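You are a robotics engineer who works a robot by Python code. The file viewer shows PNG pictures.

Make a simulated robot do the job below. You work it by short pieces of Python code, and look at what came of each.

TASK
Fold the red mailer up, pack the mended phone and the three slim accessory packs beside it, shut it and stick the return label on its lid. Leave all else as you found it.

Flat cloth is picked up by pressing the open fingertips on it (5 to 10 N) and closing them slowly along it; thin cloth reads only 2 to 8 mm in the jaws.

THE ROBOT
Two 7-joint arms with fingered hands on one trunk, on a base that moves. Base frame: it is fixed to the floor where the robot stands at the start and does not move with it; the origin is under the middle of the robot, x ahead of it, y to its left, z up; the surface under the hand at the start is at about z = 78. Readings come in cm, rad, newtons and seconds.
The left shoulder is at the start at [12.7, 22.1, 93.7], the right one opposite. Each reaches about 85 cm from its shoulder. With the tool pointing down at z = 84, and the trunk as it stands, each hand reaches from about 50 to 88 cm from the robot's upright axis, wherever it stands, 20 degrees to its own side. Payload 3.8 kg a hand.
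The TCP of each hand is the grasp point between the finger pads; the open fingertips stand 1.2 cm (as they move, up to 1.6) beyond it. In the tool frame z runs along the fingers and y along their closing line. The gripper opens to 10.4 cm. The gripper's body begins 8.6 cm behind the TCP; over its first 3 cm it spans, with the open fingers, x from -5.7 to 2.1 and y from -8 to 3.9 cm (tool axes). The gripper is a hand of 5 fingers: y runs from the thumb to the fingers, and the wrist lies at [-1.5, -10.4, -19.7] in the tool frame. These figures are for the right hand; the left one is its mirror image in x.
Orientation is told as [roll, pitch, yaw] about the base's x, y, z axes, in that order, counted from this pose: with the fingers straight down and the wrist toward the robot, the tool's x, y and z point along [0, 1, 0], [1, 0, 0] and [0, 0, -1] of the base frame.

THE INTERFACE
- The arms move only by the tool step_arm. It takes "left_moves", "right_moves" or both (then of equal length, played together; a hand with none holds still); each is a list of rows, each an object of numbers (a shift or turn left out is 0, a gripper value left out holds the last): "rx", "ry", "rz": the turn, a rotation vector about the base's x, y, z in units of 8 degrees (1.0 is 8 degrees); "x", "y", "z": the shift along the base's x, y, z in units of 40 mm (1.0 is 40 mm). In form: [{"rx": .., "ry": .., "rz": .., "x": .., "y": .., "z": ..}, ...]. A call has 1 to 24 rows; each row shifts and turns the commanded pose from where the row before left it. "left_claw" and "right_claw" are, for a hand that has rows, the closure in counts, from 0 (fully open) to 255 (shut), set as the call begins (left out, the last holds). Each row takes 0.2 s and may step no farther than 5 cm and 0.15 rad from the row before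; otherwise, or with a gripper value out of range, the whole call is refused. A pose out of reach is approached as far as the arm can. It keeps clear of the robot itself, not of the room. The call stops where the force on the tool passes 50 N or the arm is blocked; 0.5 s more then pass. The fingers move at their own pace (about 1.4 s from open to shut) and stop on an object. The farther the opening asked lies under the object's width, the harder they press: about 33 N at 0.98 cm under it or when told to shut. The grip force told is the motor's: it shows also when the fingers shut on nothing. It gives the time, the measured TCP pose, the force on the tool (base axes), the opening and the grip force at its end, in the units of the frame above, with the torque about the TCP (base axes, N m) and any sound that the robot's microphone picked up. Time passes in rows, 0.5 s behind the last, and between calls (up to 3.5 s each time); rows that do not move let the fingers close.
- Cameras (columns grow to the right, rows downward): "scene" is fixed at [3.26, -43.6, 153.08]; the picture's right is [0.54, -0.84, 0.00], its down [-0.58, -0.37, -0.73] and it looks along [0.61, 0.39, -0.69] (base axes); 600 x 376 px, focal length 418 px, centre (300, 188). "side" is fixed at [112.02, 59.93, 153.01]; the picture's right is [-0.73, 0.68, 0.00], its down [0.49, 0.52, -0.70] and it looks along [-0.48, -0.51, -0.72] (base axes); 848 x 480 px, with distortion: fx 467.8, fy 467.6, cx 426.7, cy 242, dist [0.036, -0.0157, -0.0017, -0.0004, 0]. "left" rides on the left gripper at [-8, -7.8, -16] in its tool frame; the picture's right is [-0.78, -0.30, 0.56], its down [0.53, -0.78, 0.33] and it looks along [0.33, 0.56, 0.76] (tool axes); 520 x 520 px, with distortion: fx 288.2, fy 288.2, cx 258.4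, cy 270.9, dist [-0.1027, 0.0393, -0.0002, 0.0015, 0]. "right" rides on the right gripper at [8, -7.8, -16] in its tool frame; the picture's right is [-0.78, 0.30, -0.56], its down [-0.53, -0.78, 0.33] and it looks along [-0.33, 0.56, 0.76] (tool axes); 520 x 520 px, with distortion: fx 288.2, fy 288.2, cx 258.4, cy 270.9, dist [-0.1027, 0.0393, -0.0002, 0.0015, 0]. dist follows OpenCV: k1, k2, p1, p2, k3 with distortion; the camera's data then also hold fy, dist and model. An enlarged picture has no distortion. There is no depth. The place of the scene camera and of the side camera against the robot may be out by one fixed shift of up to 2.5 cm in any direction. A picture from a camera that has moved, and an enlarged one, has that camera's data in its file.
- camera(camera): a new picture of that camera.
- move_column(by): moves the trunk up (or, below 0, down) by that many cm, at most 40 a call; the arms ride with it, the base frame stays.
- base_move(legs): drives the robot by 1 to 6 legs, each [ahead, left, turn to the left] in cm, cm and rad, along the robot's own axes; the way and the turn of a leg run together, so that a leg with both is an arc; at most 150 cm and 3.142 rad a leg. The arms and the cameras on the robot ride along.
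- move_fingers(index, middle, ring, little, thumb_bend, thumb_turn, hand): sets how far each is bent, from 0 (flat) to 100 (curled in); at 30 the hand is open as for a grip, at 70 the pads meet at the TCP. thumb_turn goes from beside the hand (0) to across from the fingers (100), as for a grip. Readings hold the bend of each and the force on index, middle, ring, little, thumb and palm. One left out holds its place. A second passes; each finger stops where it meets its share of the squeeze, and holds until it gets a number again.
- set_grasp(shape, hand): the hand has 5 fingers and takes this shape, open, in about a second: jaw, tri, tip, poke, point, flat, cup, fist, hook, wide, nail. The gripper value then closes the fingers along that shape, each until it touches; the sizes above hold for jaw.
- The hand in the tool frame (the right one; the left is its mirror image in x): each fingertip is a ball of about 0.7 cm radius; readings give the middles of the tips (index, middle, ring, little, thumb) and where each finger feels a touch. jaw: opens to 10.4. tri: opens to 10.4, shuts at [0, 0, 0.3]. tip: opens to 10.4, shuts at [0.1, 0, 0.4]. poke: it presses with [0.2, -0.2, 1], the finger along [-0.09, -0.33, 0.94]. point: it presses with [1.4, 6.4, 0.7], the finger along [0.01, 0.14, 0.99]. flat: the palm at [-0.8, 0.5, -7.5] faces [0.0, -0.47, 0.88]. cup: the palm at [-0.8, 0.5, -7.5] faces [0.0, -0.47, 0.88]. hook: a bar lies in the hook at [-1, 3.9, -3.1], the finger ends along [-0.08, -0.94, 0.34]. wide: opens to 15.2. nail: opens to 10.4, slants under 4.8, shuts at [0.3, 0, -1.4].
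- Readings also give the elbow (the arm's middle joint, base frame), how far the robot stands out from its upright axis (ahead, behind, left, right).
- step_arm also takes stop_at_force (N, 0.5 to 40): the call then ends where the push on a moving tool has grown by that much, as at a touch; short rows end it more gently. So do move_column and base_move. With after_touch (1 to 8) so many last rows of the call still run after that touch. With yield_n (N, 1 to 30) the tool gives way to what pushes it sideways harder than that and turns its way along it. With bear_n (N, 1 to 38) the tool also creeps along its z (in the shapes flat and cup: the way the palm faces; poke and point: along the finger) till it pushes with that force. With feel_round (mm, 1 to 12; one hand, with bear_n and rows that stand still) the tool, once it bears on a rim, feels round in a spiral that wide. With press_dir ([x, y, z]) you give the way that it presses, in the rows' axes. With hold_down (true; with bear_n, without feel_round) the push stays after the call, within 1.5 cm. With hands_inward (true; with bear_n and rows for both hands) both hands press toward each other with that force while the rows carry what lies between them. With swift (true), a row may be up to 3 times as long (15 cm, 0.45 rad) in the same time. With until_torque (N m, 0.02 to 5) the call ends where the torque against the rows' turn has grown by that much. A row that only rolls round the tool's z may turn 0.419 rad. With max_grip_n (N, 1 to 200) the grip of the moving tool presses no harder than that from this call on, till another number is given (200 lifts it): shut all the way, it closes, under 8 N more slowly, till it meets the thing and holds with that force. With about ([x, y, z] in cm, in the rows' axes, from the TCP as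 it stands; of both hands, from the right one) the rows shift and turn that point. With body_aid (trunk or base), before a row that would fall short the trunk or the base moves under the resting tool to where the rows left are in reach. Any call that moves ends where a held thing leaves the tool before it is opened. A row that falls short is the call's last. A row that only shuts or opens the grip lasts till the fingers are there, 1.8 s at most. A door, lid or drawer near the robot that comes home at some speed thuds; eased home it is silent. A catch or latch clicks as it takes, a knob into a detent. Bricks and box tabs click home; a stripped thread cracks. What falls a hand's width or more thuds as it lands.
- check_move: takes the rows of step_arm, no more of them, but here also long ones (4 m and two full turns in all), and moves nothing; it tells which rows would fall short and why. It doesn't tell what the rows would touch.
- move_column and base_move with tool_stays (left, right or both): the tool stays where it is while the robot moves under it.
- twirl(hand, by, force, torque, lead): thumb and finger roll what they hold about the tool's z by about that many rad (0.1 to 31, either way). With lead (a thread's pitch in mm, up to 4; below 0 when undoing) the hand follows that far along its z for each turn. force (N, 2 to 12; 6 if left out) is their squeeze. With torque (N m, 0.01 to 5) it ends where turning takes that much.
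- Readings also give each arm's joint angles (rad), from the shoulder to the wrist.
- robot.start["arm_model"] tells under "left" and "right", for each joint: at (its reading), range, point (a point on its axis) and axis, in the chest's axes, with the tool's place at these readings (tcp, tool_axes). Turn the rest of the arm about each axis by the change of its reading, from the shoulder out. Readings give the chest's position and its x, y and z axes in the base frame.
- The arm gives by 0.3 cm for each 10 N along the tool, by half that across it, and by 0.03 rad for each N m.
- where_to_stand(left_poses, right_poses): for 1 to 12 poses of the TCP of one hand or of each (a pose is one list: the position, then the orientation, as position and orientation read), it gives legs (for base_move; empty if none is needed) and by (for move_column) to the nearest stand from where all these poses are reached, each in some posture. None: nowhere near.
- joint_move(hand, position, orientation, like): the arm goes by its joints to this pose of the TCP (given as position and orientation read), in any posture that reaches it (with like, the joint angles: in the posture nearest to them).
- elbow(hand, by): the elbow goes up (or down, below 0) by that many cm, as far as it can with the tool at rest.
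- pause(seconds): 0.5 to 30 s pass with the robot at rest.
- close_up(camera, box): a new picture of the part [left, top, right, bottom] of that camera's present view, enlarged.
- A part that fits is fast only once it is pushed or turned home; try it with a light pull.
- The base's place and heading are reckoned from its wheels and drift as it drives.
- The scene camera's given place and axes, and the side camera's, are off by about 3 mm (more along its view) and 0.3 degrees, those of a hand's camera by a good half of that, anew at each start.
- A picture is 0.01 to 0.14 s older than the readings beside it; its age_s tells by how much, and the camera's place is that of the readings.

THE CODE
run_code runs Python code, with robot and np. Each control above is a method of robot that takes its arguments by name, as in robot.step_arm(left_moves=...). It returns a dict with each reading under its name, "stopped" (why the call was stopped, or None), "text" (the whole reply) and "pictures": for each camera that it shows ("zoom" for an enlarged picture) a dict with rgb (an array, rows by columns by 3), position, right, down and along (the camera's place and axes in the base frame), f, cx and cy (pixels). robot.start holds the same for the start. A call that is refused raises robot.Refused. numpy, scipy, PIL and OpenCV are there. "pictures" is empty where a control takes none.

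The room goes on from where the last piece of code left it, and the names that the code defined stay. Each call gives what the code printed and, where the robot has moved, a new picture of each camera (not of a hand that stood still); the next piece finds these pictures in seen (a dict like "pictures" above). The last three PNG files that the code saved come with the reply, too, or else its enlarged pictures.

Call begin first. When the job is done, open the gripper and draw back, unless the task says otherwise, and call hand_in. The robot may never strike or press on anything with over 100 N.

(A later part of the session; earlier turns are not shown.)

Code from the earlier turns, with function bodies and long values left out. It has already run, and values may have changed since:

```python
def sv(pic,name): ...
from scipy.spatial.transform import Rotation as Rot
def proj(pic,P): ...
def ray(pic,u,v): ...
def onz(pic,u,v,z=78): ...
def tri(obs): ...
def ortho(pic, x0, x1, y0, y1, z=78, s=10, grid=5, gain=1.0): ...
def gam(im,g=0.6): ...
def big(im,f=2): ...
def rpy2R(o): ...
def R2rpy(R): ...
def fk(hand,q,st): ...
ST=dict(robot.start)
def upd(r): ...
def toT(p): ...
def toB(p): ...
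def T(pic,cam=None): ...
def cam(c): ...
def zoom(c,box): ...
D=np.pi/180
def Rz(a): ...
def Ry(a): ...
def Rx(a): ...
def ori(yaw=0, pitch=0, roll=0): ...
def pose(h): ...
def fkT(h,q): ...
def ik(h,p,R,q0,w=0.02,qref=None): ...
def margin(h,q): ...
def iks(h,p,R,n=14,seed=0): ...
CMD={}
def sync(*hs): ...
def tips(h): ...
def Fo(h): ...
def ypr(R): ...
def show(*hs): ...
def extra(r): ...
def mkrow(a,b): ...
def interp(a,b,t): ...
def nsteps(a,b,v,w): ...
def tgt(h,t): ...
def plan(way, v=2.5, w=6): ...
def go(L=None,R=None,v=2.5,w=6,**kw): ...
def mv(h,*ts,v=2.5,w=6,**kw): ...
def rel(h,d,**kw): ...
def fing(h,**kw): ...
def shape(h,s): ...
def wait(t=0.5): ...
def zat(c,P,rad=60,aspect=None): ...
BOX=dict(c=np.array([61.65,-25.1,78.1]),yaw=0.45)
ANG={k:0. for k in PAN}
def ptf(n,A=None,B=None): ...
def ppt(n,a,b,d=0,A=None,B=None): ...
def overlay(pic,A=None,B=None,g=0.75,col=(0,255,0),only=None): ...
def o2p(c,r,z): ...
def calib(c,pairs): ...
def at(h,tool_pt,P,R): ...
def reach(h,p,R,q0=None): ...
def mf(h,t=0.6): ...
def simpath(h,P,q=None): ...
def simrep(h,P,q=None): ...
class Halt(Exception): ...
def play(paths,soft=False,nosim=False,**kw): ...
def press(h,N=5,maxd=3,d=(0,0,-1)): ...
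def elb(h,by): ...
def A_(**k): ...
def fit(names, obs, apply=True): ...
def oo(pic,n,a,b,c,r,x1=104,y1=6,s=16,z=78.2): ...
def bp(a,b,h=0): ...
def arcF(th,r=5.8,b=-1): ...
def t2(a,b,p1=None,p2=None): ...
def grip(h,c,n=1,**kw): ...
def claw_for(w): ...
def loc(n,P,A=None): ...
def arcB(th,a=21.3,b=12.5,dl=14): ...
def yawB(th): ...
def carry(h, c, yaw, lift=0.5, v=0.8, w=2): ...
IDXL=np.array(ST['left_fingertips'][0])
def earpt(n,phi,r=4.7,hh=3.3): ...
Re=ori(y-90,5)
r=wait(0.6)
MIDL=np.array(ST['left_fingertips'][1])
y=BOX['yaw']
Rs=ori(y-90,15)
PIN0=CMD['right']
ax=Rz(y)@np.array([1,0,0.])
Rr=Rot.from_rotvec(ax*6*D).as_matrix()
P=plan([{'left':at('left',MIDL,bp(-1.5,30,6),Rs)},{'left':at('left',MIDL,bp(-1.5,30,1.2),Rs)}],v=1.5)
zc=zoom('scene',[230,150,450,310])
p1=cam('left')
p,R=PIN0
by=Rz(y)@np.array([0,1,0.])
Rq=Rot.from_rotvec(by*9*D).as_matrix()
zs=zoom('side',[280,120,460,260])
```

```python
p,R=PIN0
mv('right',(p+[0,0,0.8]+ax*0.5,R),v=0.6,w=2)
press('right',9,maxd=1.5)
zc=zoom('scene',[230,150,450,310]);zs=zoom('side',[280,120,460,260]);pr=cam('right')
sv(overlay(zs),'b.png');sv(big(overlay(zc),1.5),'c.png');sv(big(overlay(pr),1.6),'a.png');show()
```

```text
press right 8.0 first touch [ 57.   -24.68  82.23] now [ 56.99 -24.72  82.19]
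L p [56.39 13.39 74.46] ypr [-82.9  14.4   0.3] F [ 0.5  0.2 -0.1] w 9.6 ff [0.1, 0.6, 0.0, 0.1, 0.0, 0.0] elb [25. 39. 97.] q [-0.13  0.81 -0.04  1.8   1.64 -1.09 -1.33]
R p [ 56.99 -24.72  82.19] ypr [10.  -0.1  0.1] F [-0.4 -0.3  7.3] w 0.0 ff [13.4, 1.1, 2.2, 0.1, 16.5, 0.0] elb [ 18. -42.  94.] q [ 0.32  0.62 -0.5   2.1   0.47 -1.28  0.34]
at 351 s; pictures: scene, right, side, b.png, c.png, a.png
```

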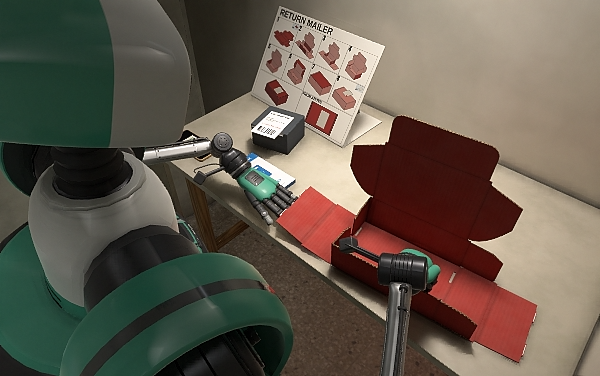

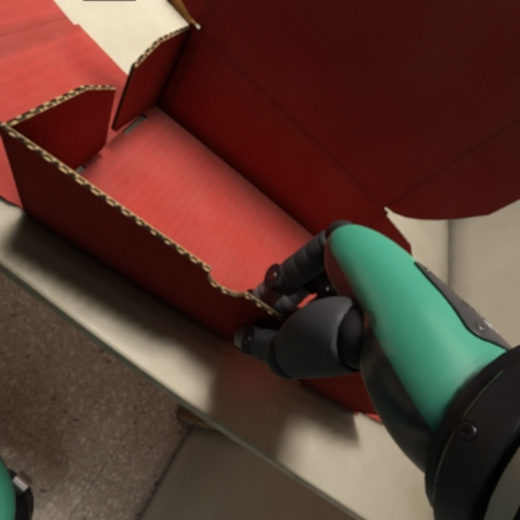

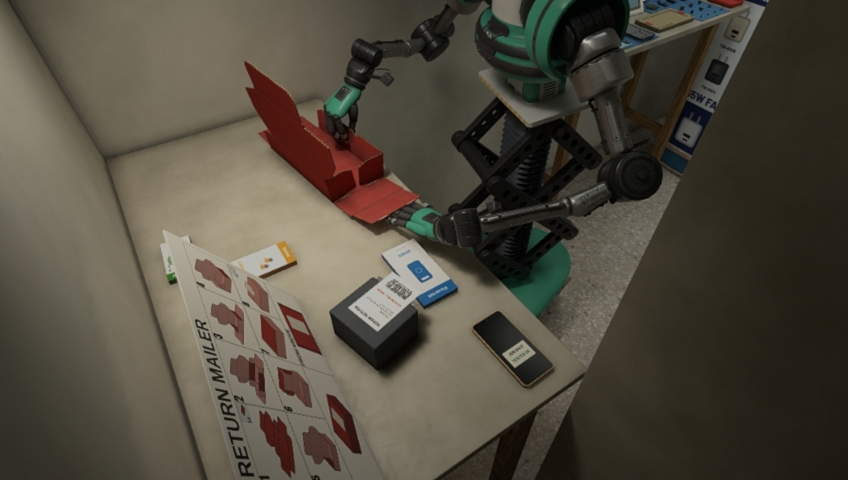

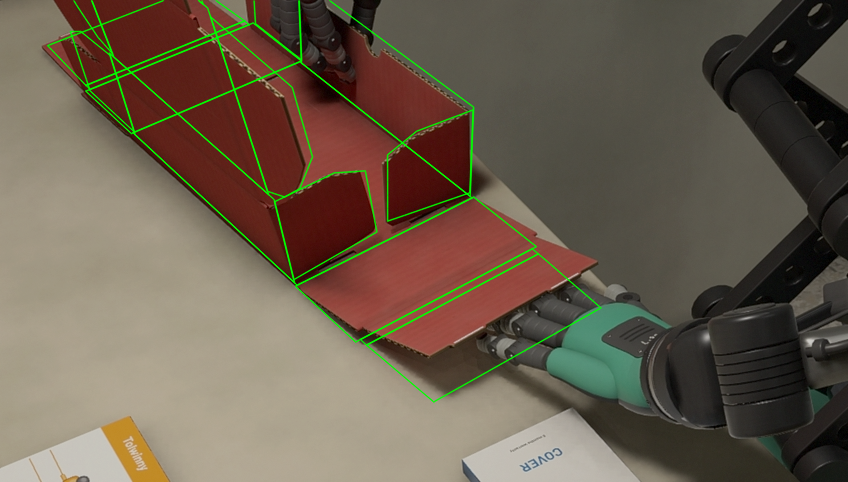

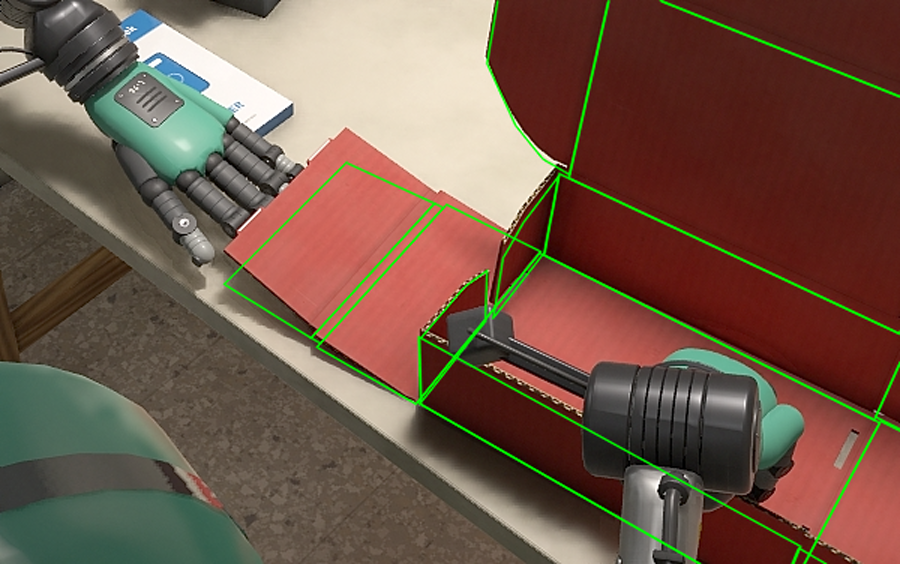

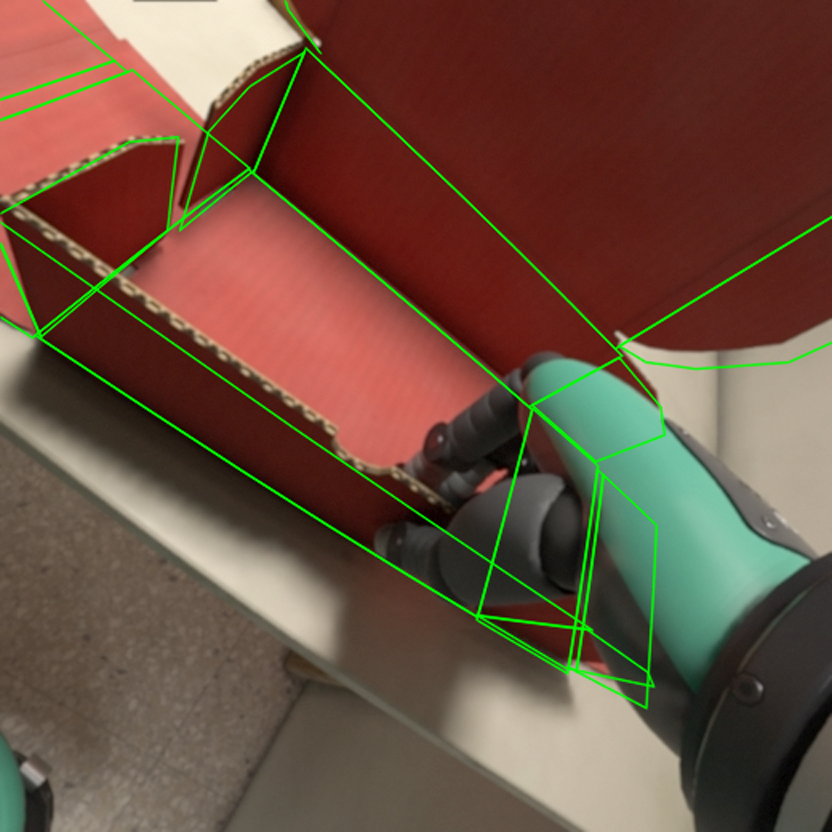

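```python
ANG.update(F=86,B=86)
def sidept(s,S,t,a=-1.5,r=4.9,d=-0.9):
    n='L' if s>0 else 'R'
    return ppt('I'+n,a,s*(20.55+r),d,A_(**{'S'+n:S,'T'+n:t,'I'+n:t}))
pts=[sidept(1,S,min(12,S*0.4)) for S in np.arange(6,61,6)]
mv('left',*[at('left',MIDL,p,Rs) for p in pts],v=1,stop_at_force=5)
r=wait(0.6);print(toT(r['left_mean force']),toT(r['right_mean force']))
sv(overlay(zoom('side',[280,100,460,240]),A_(SL=60,TL=12,IL=12)),'a.png')
pts=[sidept(1,S,t) for S,t in((66,12),(72,12),(78,12),(84,12),(90,12),(90,18),(90,24))]
mv('left',*[at('left',MIDL,p,Rs) for p in pts],v=1,stop_at_force=5)
r=wait(0.6);print(toT(r['left_mean force']),toT(r['right_mean force']))
A=A_(SL=90,TL=24,IL=24)
sv(overlay(zoom('side',[280,100,460,240]),A),'b.png');sv(big(overlay(zoom('scene',[270,130,450,310]),A),1.5),'c.png');show()
```

```text
[-0.53  1.01 -0.3 ] [0.05 0.29 7.17]
[-0.09  2.21  0.85] [-0.21  0.29  6.91]
L p [59.13 -2.37 85.76] ypr [-83.   14.9   0.4] F [-0.1  2.   1.6] w 9.6 ff [0.0, 2.2, 0.0, 0.1, 0.1, 0.0] elb [34. 34. 96.] q [ 0.33  0.7  -0.38  1.99  1.33 -1.13 -0.72]
R p [ 56.97 -24.71  82.16] ypr [10.  -0.1  0.1] F [-0.4 -0.3  7.2] w 0.0 ff [14.1, 1.3, 1.9, 0.1, 17.0, 0.1] elb [ 19. -42.  93.] q [ 0.32  0.62 -0.5   2.1   0.46 -1.28  0.35]
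at 363 s; pictures: scene, left, side, a.png, b.png, c.png
```

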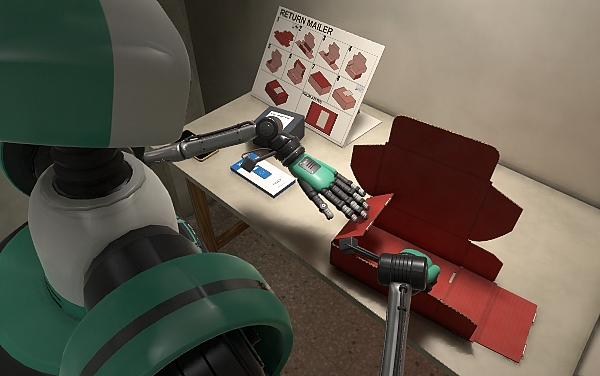

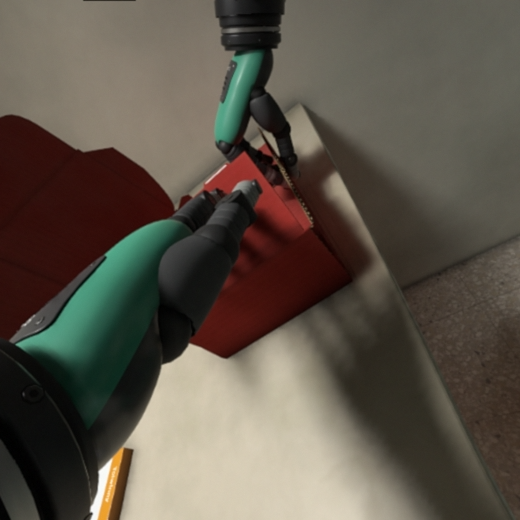

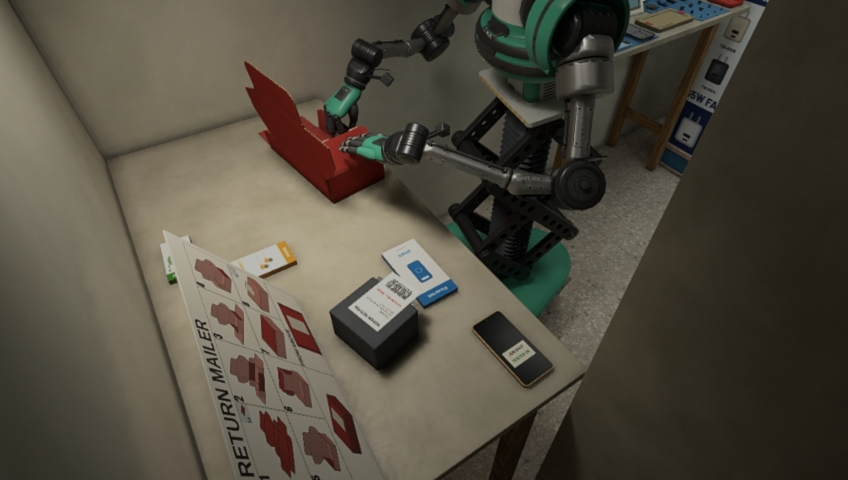

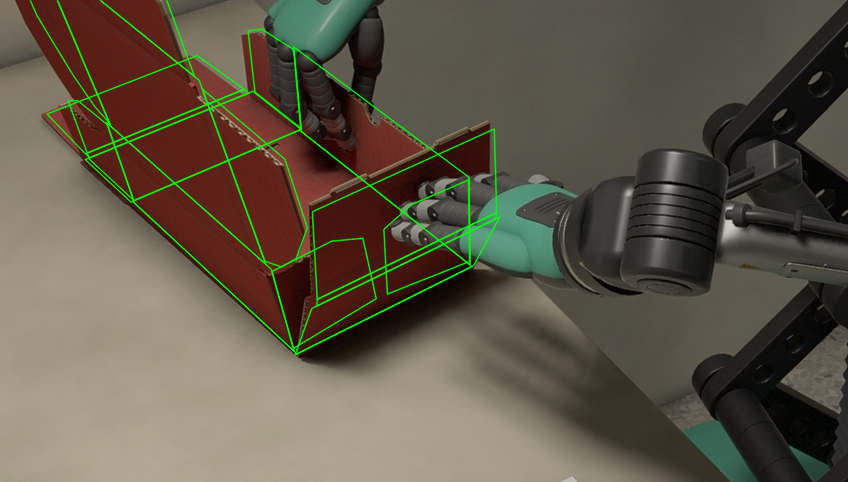

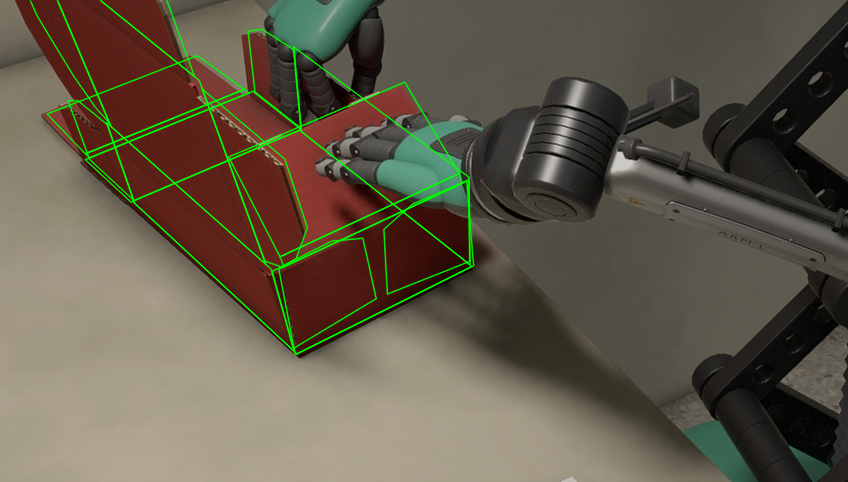

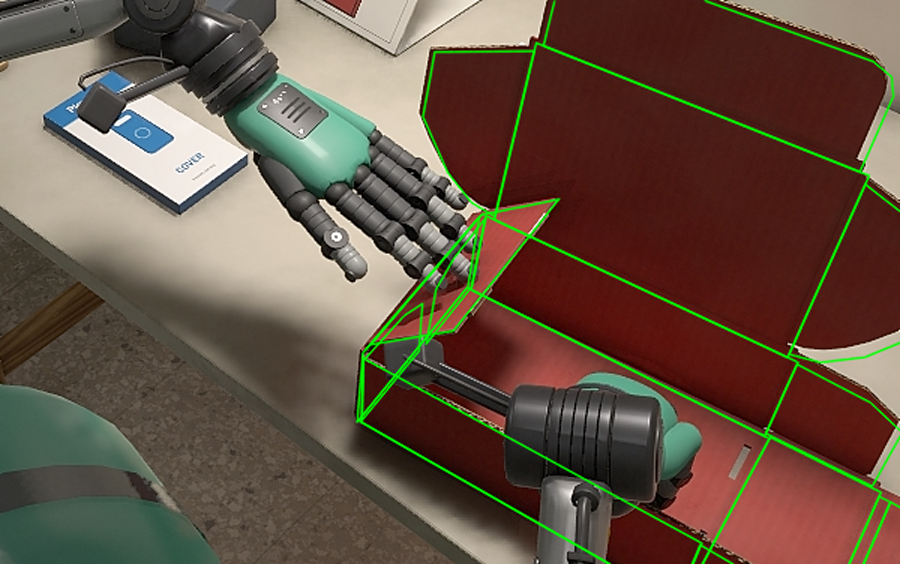

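```python
pts=[sidept(1,90,t) for t in (29,34,39,44,48,52)]
mv('left',*[at('left',MIDL,p,ori(y-90,pp)) for p,pp in zip(pts,(14,12,10,8,6,4))],v=1,stop_at_force=6)
r=wait(0.6);print(toT(r['left_mean force']),toT(r['right_mean force']))
A=A_(SL=90,TL=52,IL=52)
sv(overlay(zoom('side',[300,110,420,210]),A),'a.png');sv(big(overlay(cam('right'),A),1.6),'b.png')
pts=[sidept(1,S,t) for S,t in((88,44),(82,38),(74,30),(66,24),(58,18),(48,14))]
mv('left',*[at('left',MIDL,p,Rs) for p in pts],at('left',MIDL,bp(-1.5,24,13),Rs),v=1.2)
shape('left','jaw');grip('left',claw_for(5.8),max_grip_n=200);wait(1);print(ST['left_fingertips'],ST['left_gripper_width'])
zs=zoom('side',[300,110,420,210]);sv(overlay(zs,A_(SL=56,TL=18,IL=18)),'c.png');show()
```

```text
[ 0.18 -0.28  1.97] [-0.07  0.49  7.03]
[[-0.63, 3.61, 0.42], [1.07, 3.6, 0.45], [2.75, 3.7, 0.02], [4.27, 3.8, -1.24], [-0.03, -3.69, 0.34]] 5.88
L p [57.33 12.92 86.44] ypr [-83.   14.3   0.5] F [ 0.2 -0.1  0.6] w 5.88 ff [0.0, 0.1, 0.0, 0.1, 0.0, 0.0] elb [ 27.  42. 101.] q [-0.13  0.97  0.12  2.03  1.72 -1.16 -1.05]
R p [ 56.98 -24.72  82.15] ypr [10.  -0.1  0.1] F [-0.1  0.3  6.5] w 0.0 ff [14.1, 1.4, 1.7, 0.0, 17.0, 0.1] elb [ 19. -42.  93.] q [ 0.32  0.62 -0.5   2.1   0.46 -1.28  0.35]
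at 374 s; pictures: scene, left, side, a.png, b.png, c.png
```

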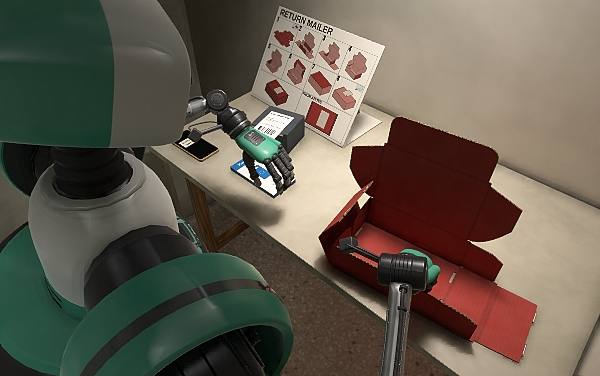

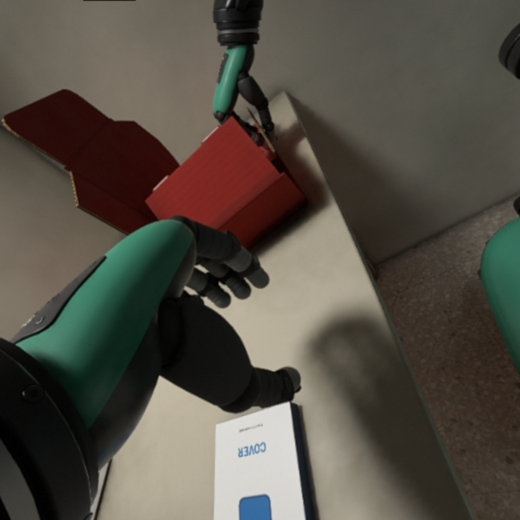

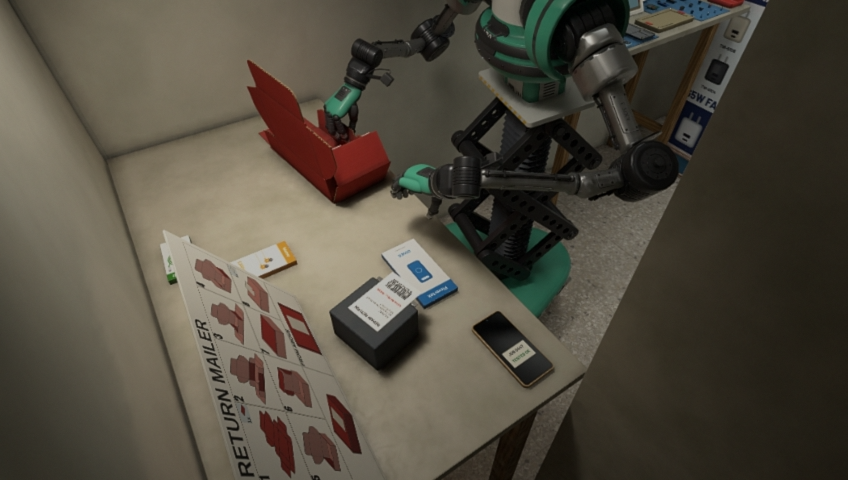

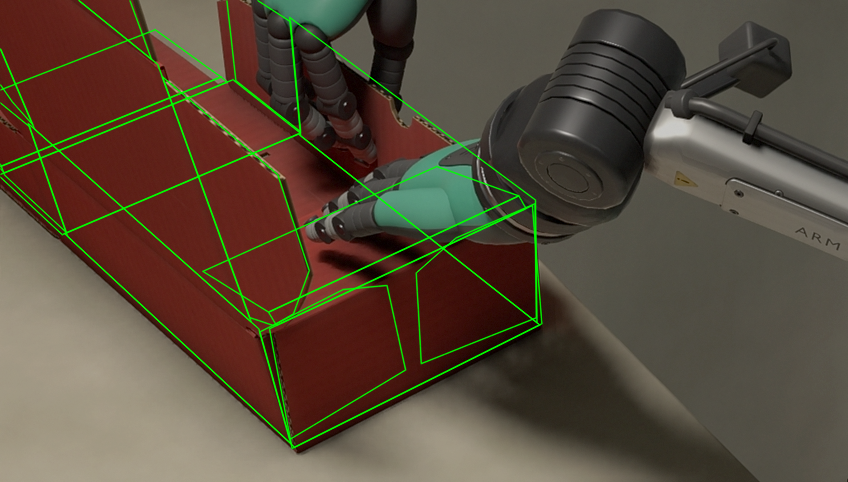

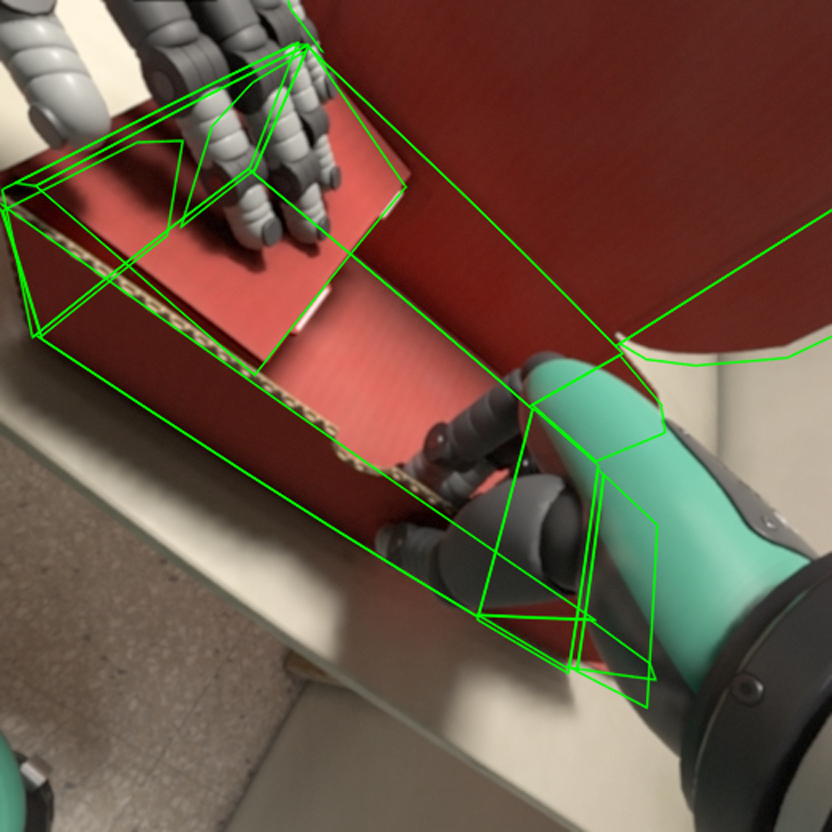

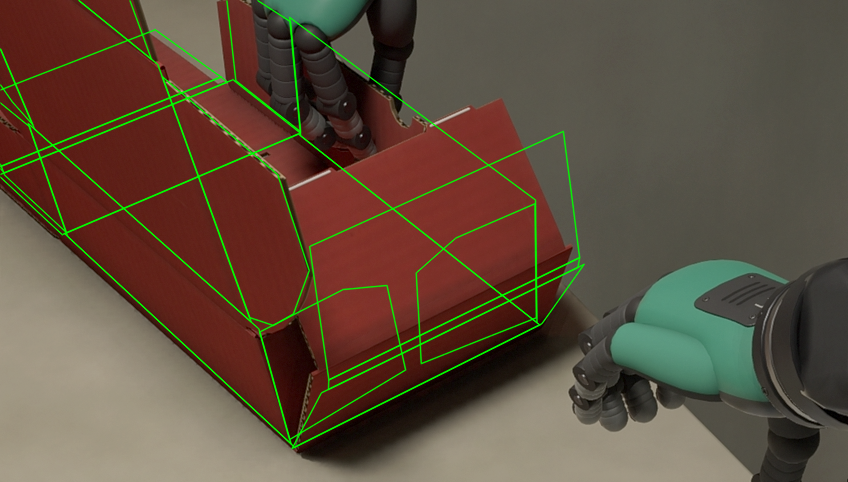

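```python
ANG.update(SL=62,TL=29,IL=29)
fit(['SL','TL','IL'],[(zs,'IL',-7.25,28.05,500,99),(zs,'SL',-7.95,19.8,570,247),(zs,'SL',7.95,19.8,312,371)])
BOX['c']+=np.array([0.15,0,0])
MJ=np.array(ST['left_fingertips'][1])
seq=[(50,22,25),(58,26,25),(66,28,25),(74,30,25),(82,33,24),(88,37,23),(90,41,21),(90,45,20),(90,50,17)]
P=[at('left',MJ,sidept(1,S,t,a=-0.3,r=5.3),ori(y-90,pp)) for S,t,pp in seq]
for p,R in P: print(loc('base',p+R@MJ),loc('base',p+R@np.array(ST['left_fingertips'][4])))
PP=plan([{'left':x} for x in P],v=1,w=3);simrep('left',PP['left']);play(PP,stop_at_force=7)
r=wait(0.6);print(toT(r['left_mean force']),toT(r['right_mean force']))
A=A_(SL=90,TL=50,IL=50)
sv(overlay(zoom('side',[300,110,420,210]),A),'a.png');sv(big(overlay(cam('right'),A),1.6),'b.png');sv(big(zoom('scene',[290,170,420,290])['rgb'],1.5),'c.png');show()
```

```text
{'SL': 64.41, 'TL': 28.48, 'IL': 32.28} res [0.   0.09 0.21]
[-0.3  17.81 11.96] [-1.4  24.46  8.98]
[-0.3  15.29 12.56] [-1.4  21.95  9.58]
[-0.3  13.13 12.75] [-1.4  19.79  9.77]
[-0.3  11.01 12.57] [-1.4  17.66  9.59]
[-0.3   8.84 11.88] [-1.4  15.54  9.01]
[-0.3   7.18 10.8 ] [-1.4  13.93  8.06]
[-0.3   6.48  9.89] [-1.4  13.33  7.39]
[-0.3   6.27  9.13] [-1.4  13.16  6.74]
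[-0.3   6.15  8.15] [-1.4  13.15  6.12]
sim left err 0.02 elb v 28.4 41.7 z 94.3 end [38. 28. 94.] wr zmin 101.4 marg [1.03 0.93 1.98 0.48 1.13 0.85 1.95] q [ 0.53  0.53 -0.58  1.82  1.22 -1.07 -0.65]
L p [ 61.53 -10.57  86.26] ypr [-82.8  18.    0.5] F [1.1 4.5 0. ] w 5.18 ff [0.2, 1.1, 0.1, 0.0, 4.7, 0.0] elb [38. 28. 94.] q [ 0.53  0.52 -0.56  1.83  1.23 -1.06 -0.66]
Traceback (most recent call last):
  File "code51", line 9, in <module>
    PP=plan([{'left':x} for x in P],v=1,w=3);simrep('left',PP['left']);play(PP,stop_at_force=7)
                                                                       ~~~~^^^^^^^^^^^^^^^^^^^^
  File "code16", line 42, in play
    show(*paths.keys());raise Halt(r['stopped'])
                        ^^^^^^^^^^^^^^^^^^^^^^^^
Halt: stopped in row 7 (left hand): the force on the tool changed by as much as was asked; the commanded pose now lies on the row's line, as far along as the tool got
at 386 s; pictures: scene, left, side
```

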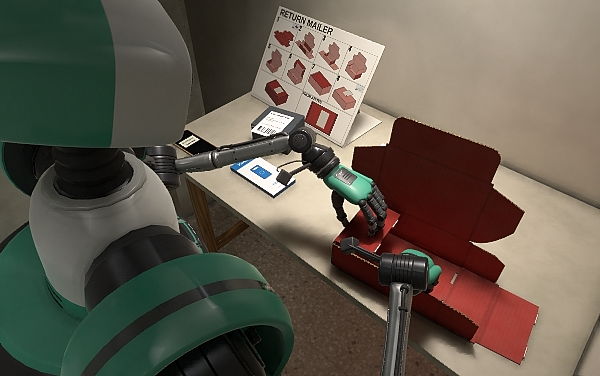

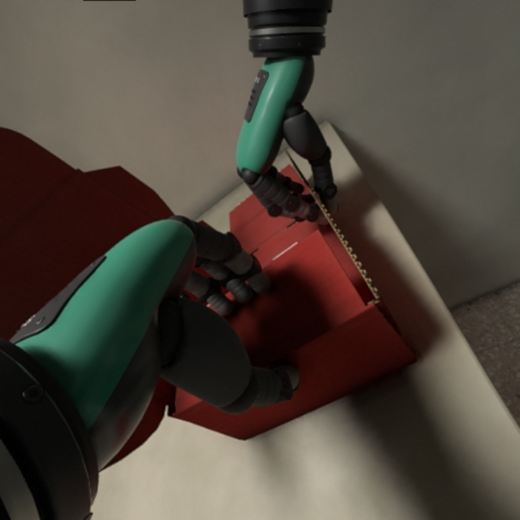

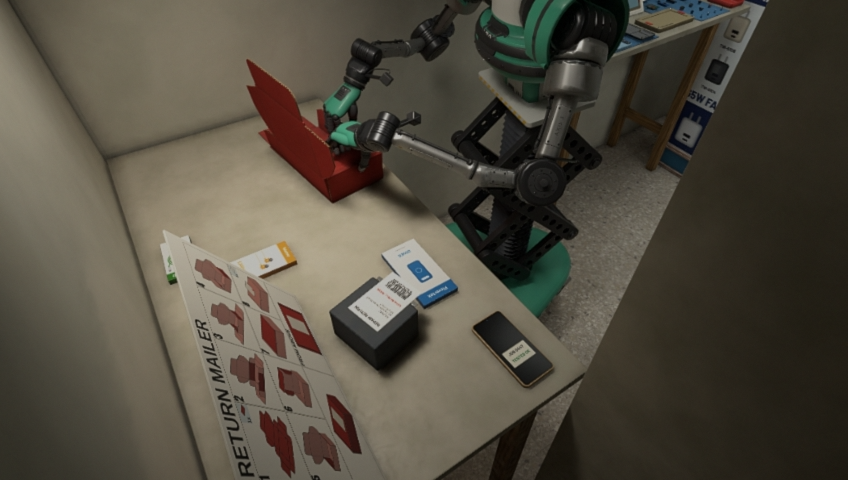

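```python
print(loc('base',tips('left')),ST.get('left_touch'))
A=A_(SL=90,TL=46,IL=48)
sv(overlay(zoom('side',[300,110,420,210]),A),'a.png');sv(big(overlay(cam('right'),A),1.6),'b.png');sv(big(overlay(cam('left'),A),1.6),'c.png')
```

```text
[[-1.96  6.54  8.76]
 [-0.27  6.4   8.84]
 [ 1.48  6.61  9.03]
 [ 2.93  6.81 10.35]
 [-1.18 12.82  6.72]] [None, [0.78, 3.14, 1.19], None, None, [0.14, -3.03, 0.49]]
at 386 s; pictures: a.png, b.png, c.png
```

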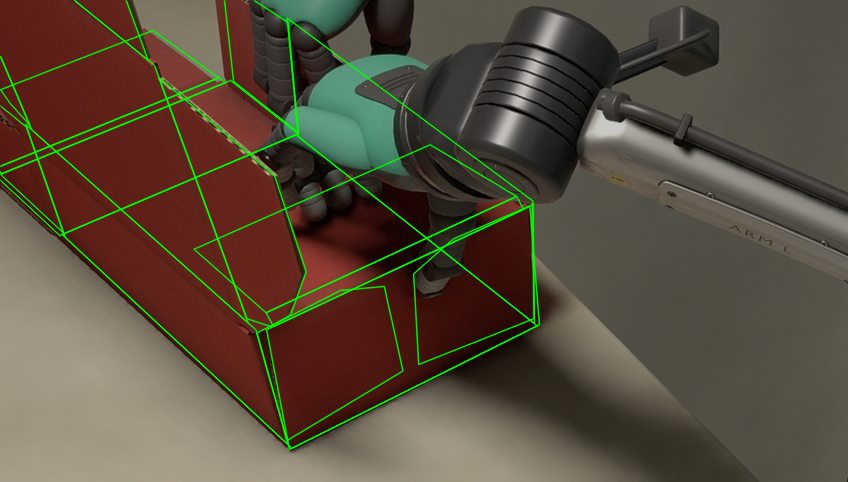

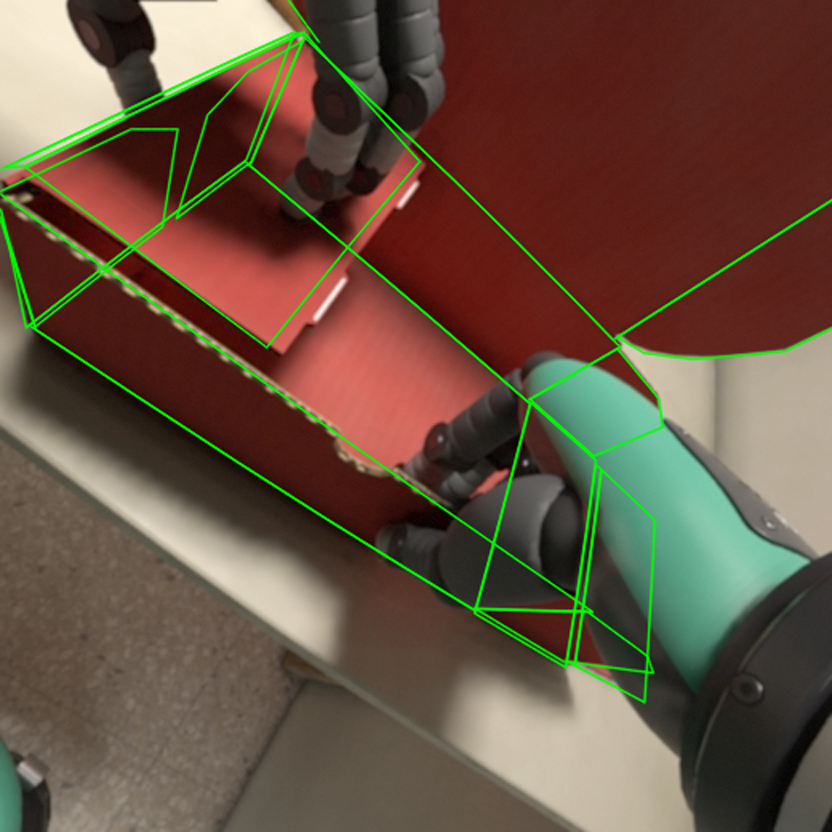

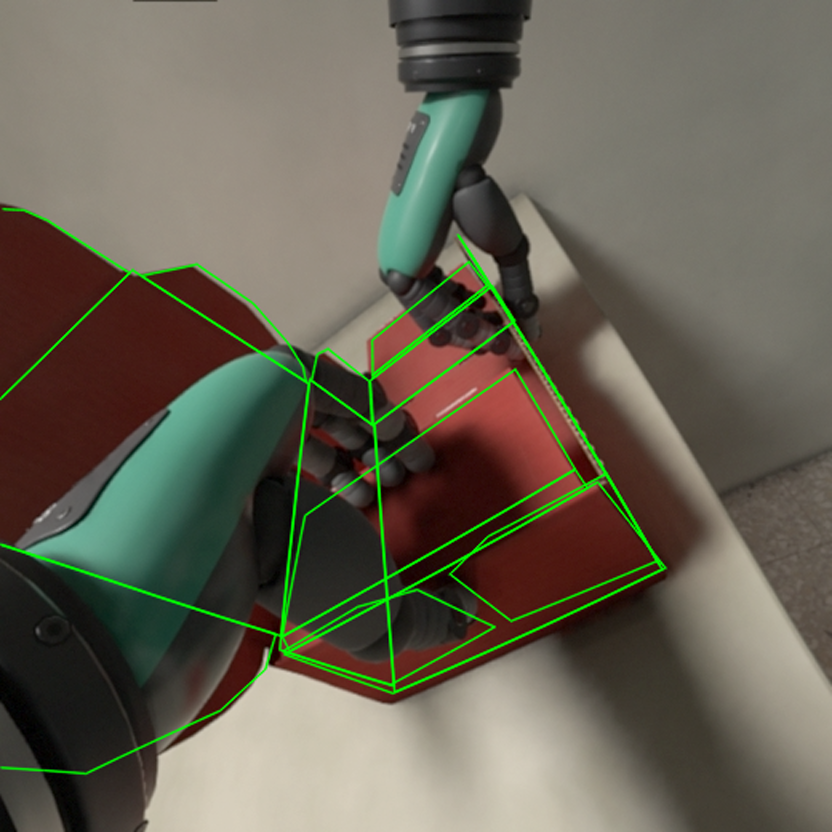

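```python
def rollpose(s,t,hth,bth=13.05,r=5.3,a=-1.4):
    f=loc('base',sidept(s,90,t,a=a,r=r));th=np.array([a,s*bth,hth])
    sp=np.linalg.norm(f-th);pp=np.degrees(np.arctan2(f[2]-hth,abs(f[1]-th[1])))
    R=ori(BOX['yaw']-90*s,pp)
    return (bp(*(f+th)/2)-R@np.array([0,0,0.4]),R),sp-1.45
def rollto(h,s,t,hth,mg=12,**k):
    P,w=rollpose(s,t,hth,**k)
    mv(h,P,v=0.6,w=2.5,**{h+'_claw':claw_for(w)},max_grip_n=mg)
    o='right' if h=='left' else 'left'
    print(t,'w',round(w,1),ST[h+'_gripper_width'],'F',Fo(h).round(1),ST[h+'_finger forces'],'other',Fo(o).round(1),loc('base',tips(h))[[1,4]].ravel())
for t,hh in((52,6.0),(60,4.8),(67,3.9),(75,3.1)): rollto('left',1,t,hh)
A=A_(SL=90,TL=75,IL=75)
sv(overlay(zoom('side',[300,110,420,210]),A),'a.png');sv(big(overlay(cam('right'),A),1.6),'b.png');sv(big(overlay(cam('left'),A),1.6),'c.png')
```

```text
52 w 5.7 5.68 F [-0.2  1.2  1.3] [0.2, 1.5, 0.1, 0.0, 0.7, 0.0] other [ 1.  -1.8  1.9] [-0.23  5.96  7.95 -1.21 13.14  5.99]
60 w 5.3 5.27 F [-0.5  2.8  4.3] [1.4, 0.6, 0.1, 0.0, 2.7, 0.0] other [-0.4 -1.4  1.8] [-0.24  6.27  6.59 -1.34 12.87  5.14]
67 w 4.7 4.79 F [-0.1  2.3  4.4] [2.1, 0.1, 0.3, 0.1, 3.8, 0.0] other [-0.1 -3.   1.5] [-0.35  6.75  5.01 -1.34 12.83  3.91]
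75 w 3.7 3.73 F [-1.6  4.9  5.3] [2.5, 0.3, 0.1, 0.0, 9.2, 0.0] other [ 1.  -3.5  2.1] [-0.23  7.93  4.1  -1.44 12.98  3.49]
at 390 s; pictures: scene, left, side, a.png, b.png, c.png
```

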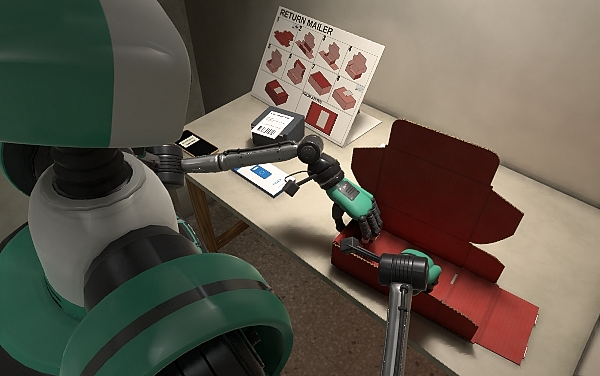

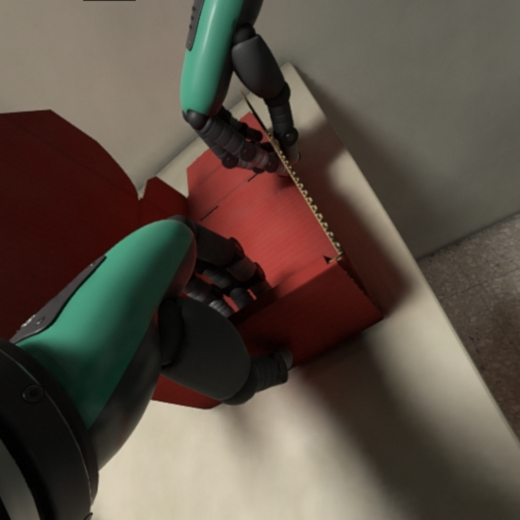

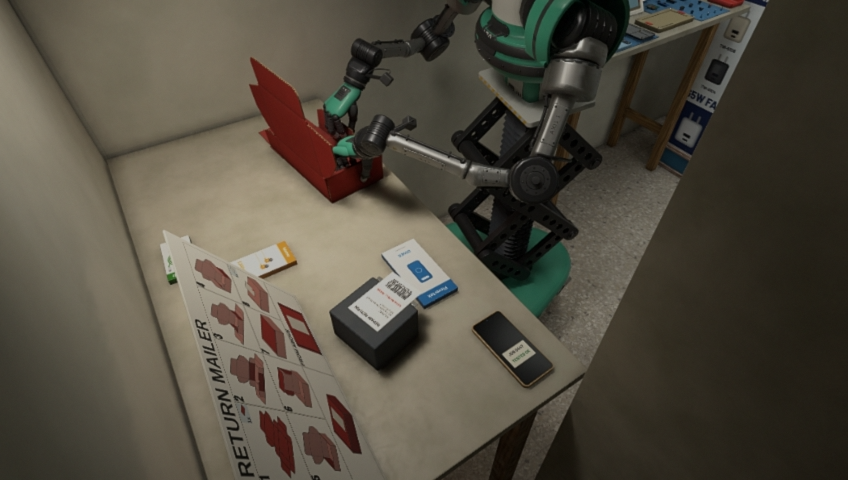

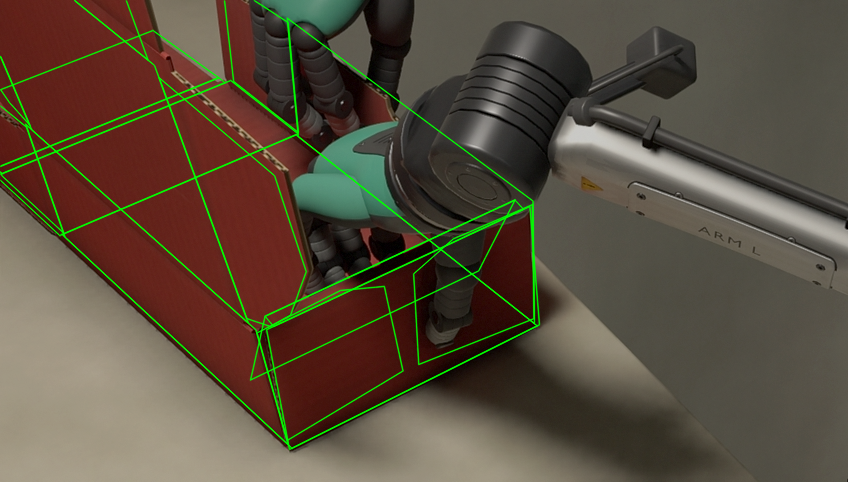

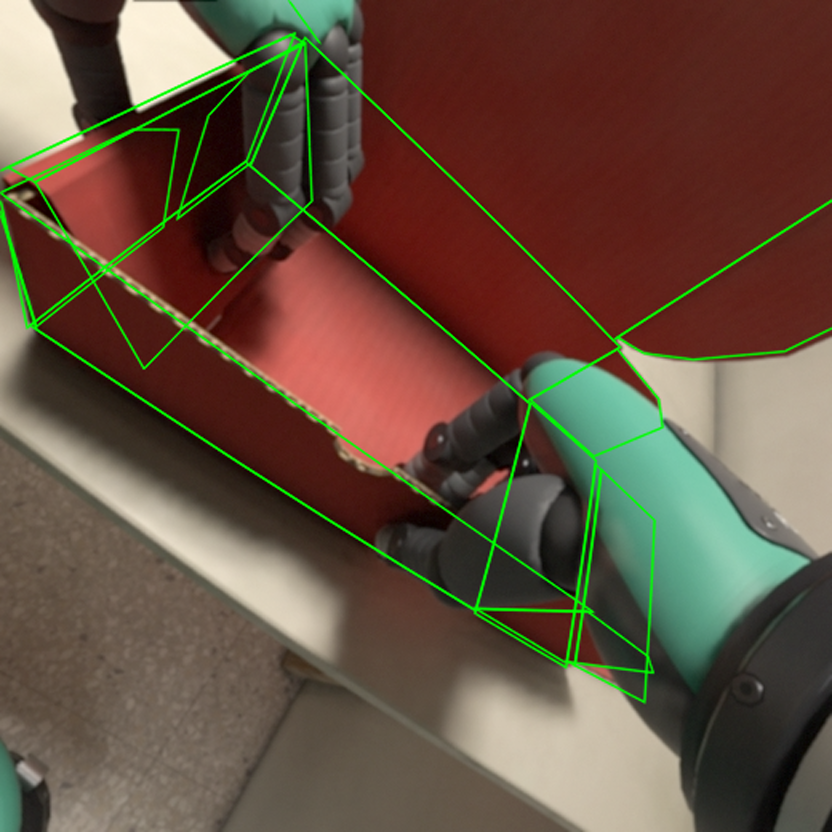

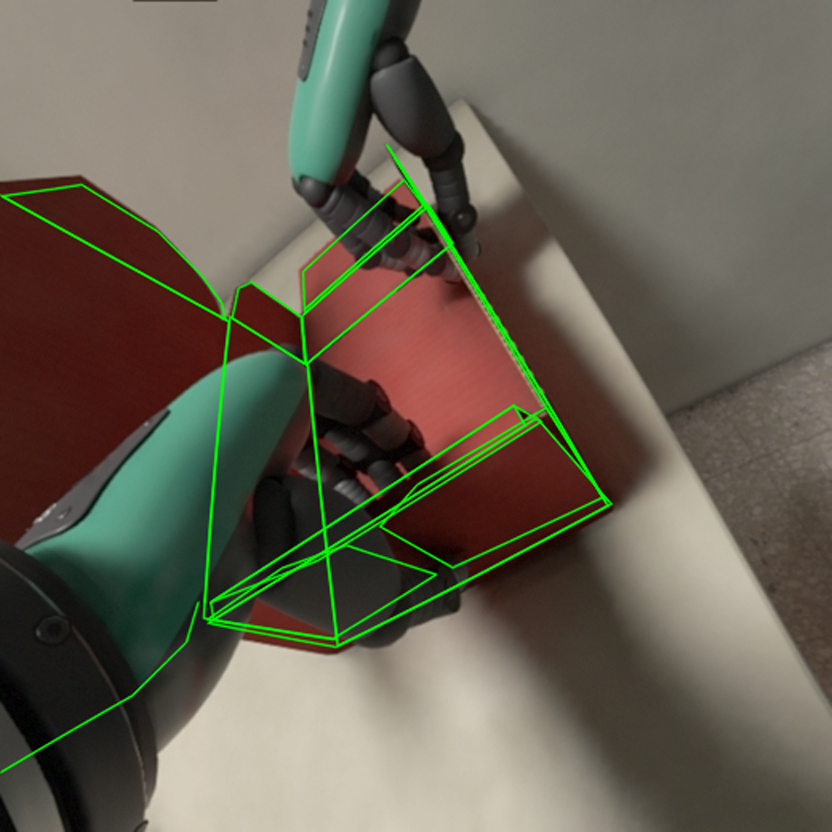

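```python
rollto('left',1,81,2.7,bth=13.3)
rollto('left',1,86,2.4,bth=13.2,mg=15)
rollto('left',1,90,2.3,bth=13.1,mg=20)
grip('left',255,n=3,max_grip_n=22);show();print(loc('base',tips('left')))
A=A_(SL=90,TL=90,IL=90)
sv(overlay(zoom('side',[300,110,420,210]),A),'a.png');sv(big(gam(zoom('right',[0,0,240,240])['rgb']),1.6),'b.png');sv(big(gam(cam('left')['rgb']),1.6),'c.png')
```

```text
81 w 3.0 3.02 F [-0.3  4.6  4.8] [2.4, 0.0, 0.0, 0.0, 7.5, 0.0] other [ 0.5 -3.6  1.3] [-0.16  8.99  3.24 -1.28 12.75  3.1 ]
86 w 2.0 2.6 F [-0.   3.6  6.7] [8.0, 1.9, 0.0, 0.1, 11.8, 0.1] other [ 0.1 -3.8  1.3] [-0.43  9.35  3.12 -1.52 12.89  2.92]
90 w 1.2 2.38 F [ 0.3 -1.9  9.5] [12.8, 5.0, 1.1, 0.0, 15.4, 0.0] other [ 0.5 -2.8  0.3] [-0.29  9.39  2.96 -1.42 12.78  2.87]
L p [61.28 -8.86 81.28] ypr [-82.8   3.4   0.2] F [ 1.8 -1.3  9.9] w 2.25 ff [14.5, 5.1, 1.5, 0.0, 17.5, 0.1] elb [40. 27. 95.] q [ 0.61  0.51 -0.69  1.75  1.07 -1.19 -0.56]
R p [ 57.01 -24.94  82.18] ypr [ 9.9  0.1 -0. ] F [-0.  -2.1  1.3] w 0.0 ff [13.9, 1.1, 1.2, 0.0, 16.3, 0.1] elb [ 18. -42.  94.] q [ 0.32  0.62 -0.5   2.09  0.46 -1.28  0.35]
[[-2.05  9.55  3.01]
 [-0.28  9.41  2.97]
 [ 1.38  9.58  3.3 ]
 [ 2.89  9.74  4.54]
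 [-1.41 12.8   2.88]]
at 393 s; pictures: scene, left, side, a.png, b.png, c.png
```

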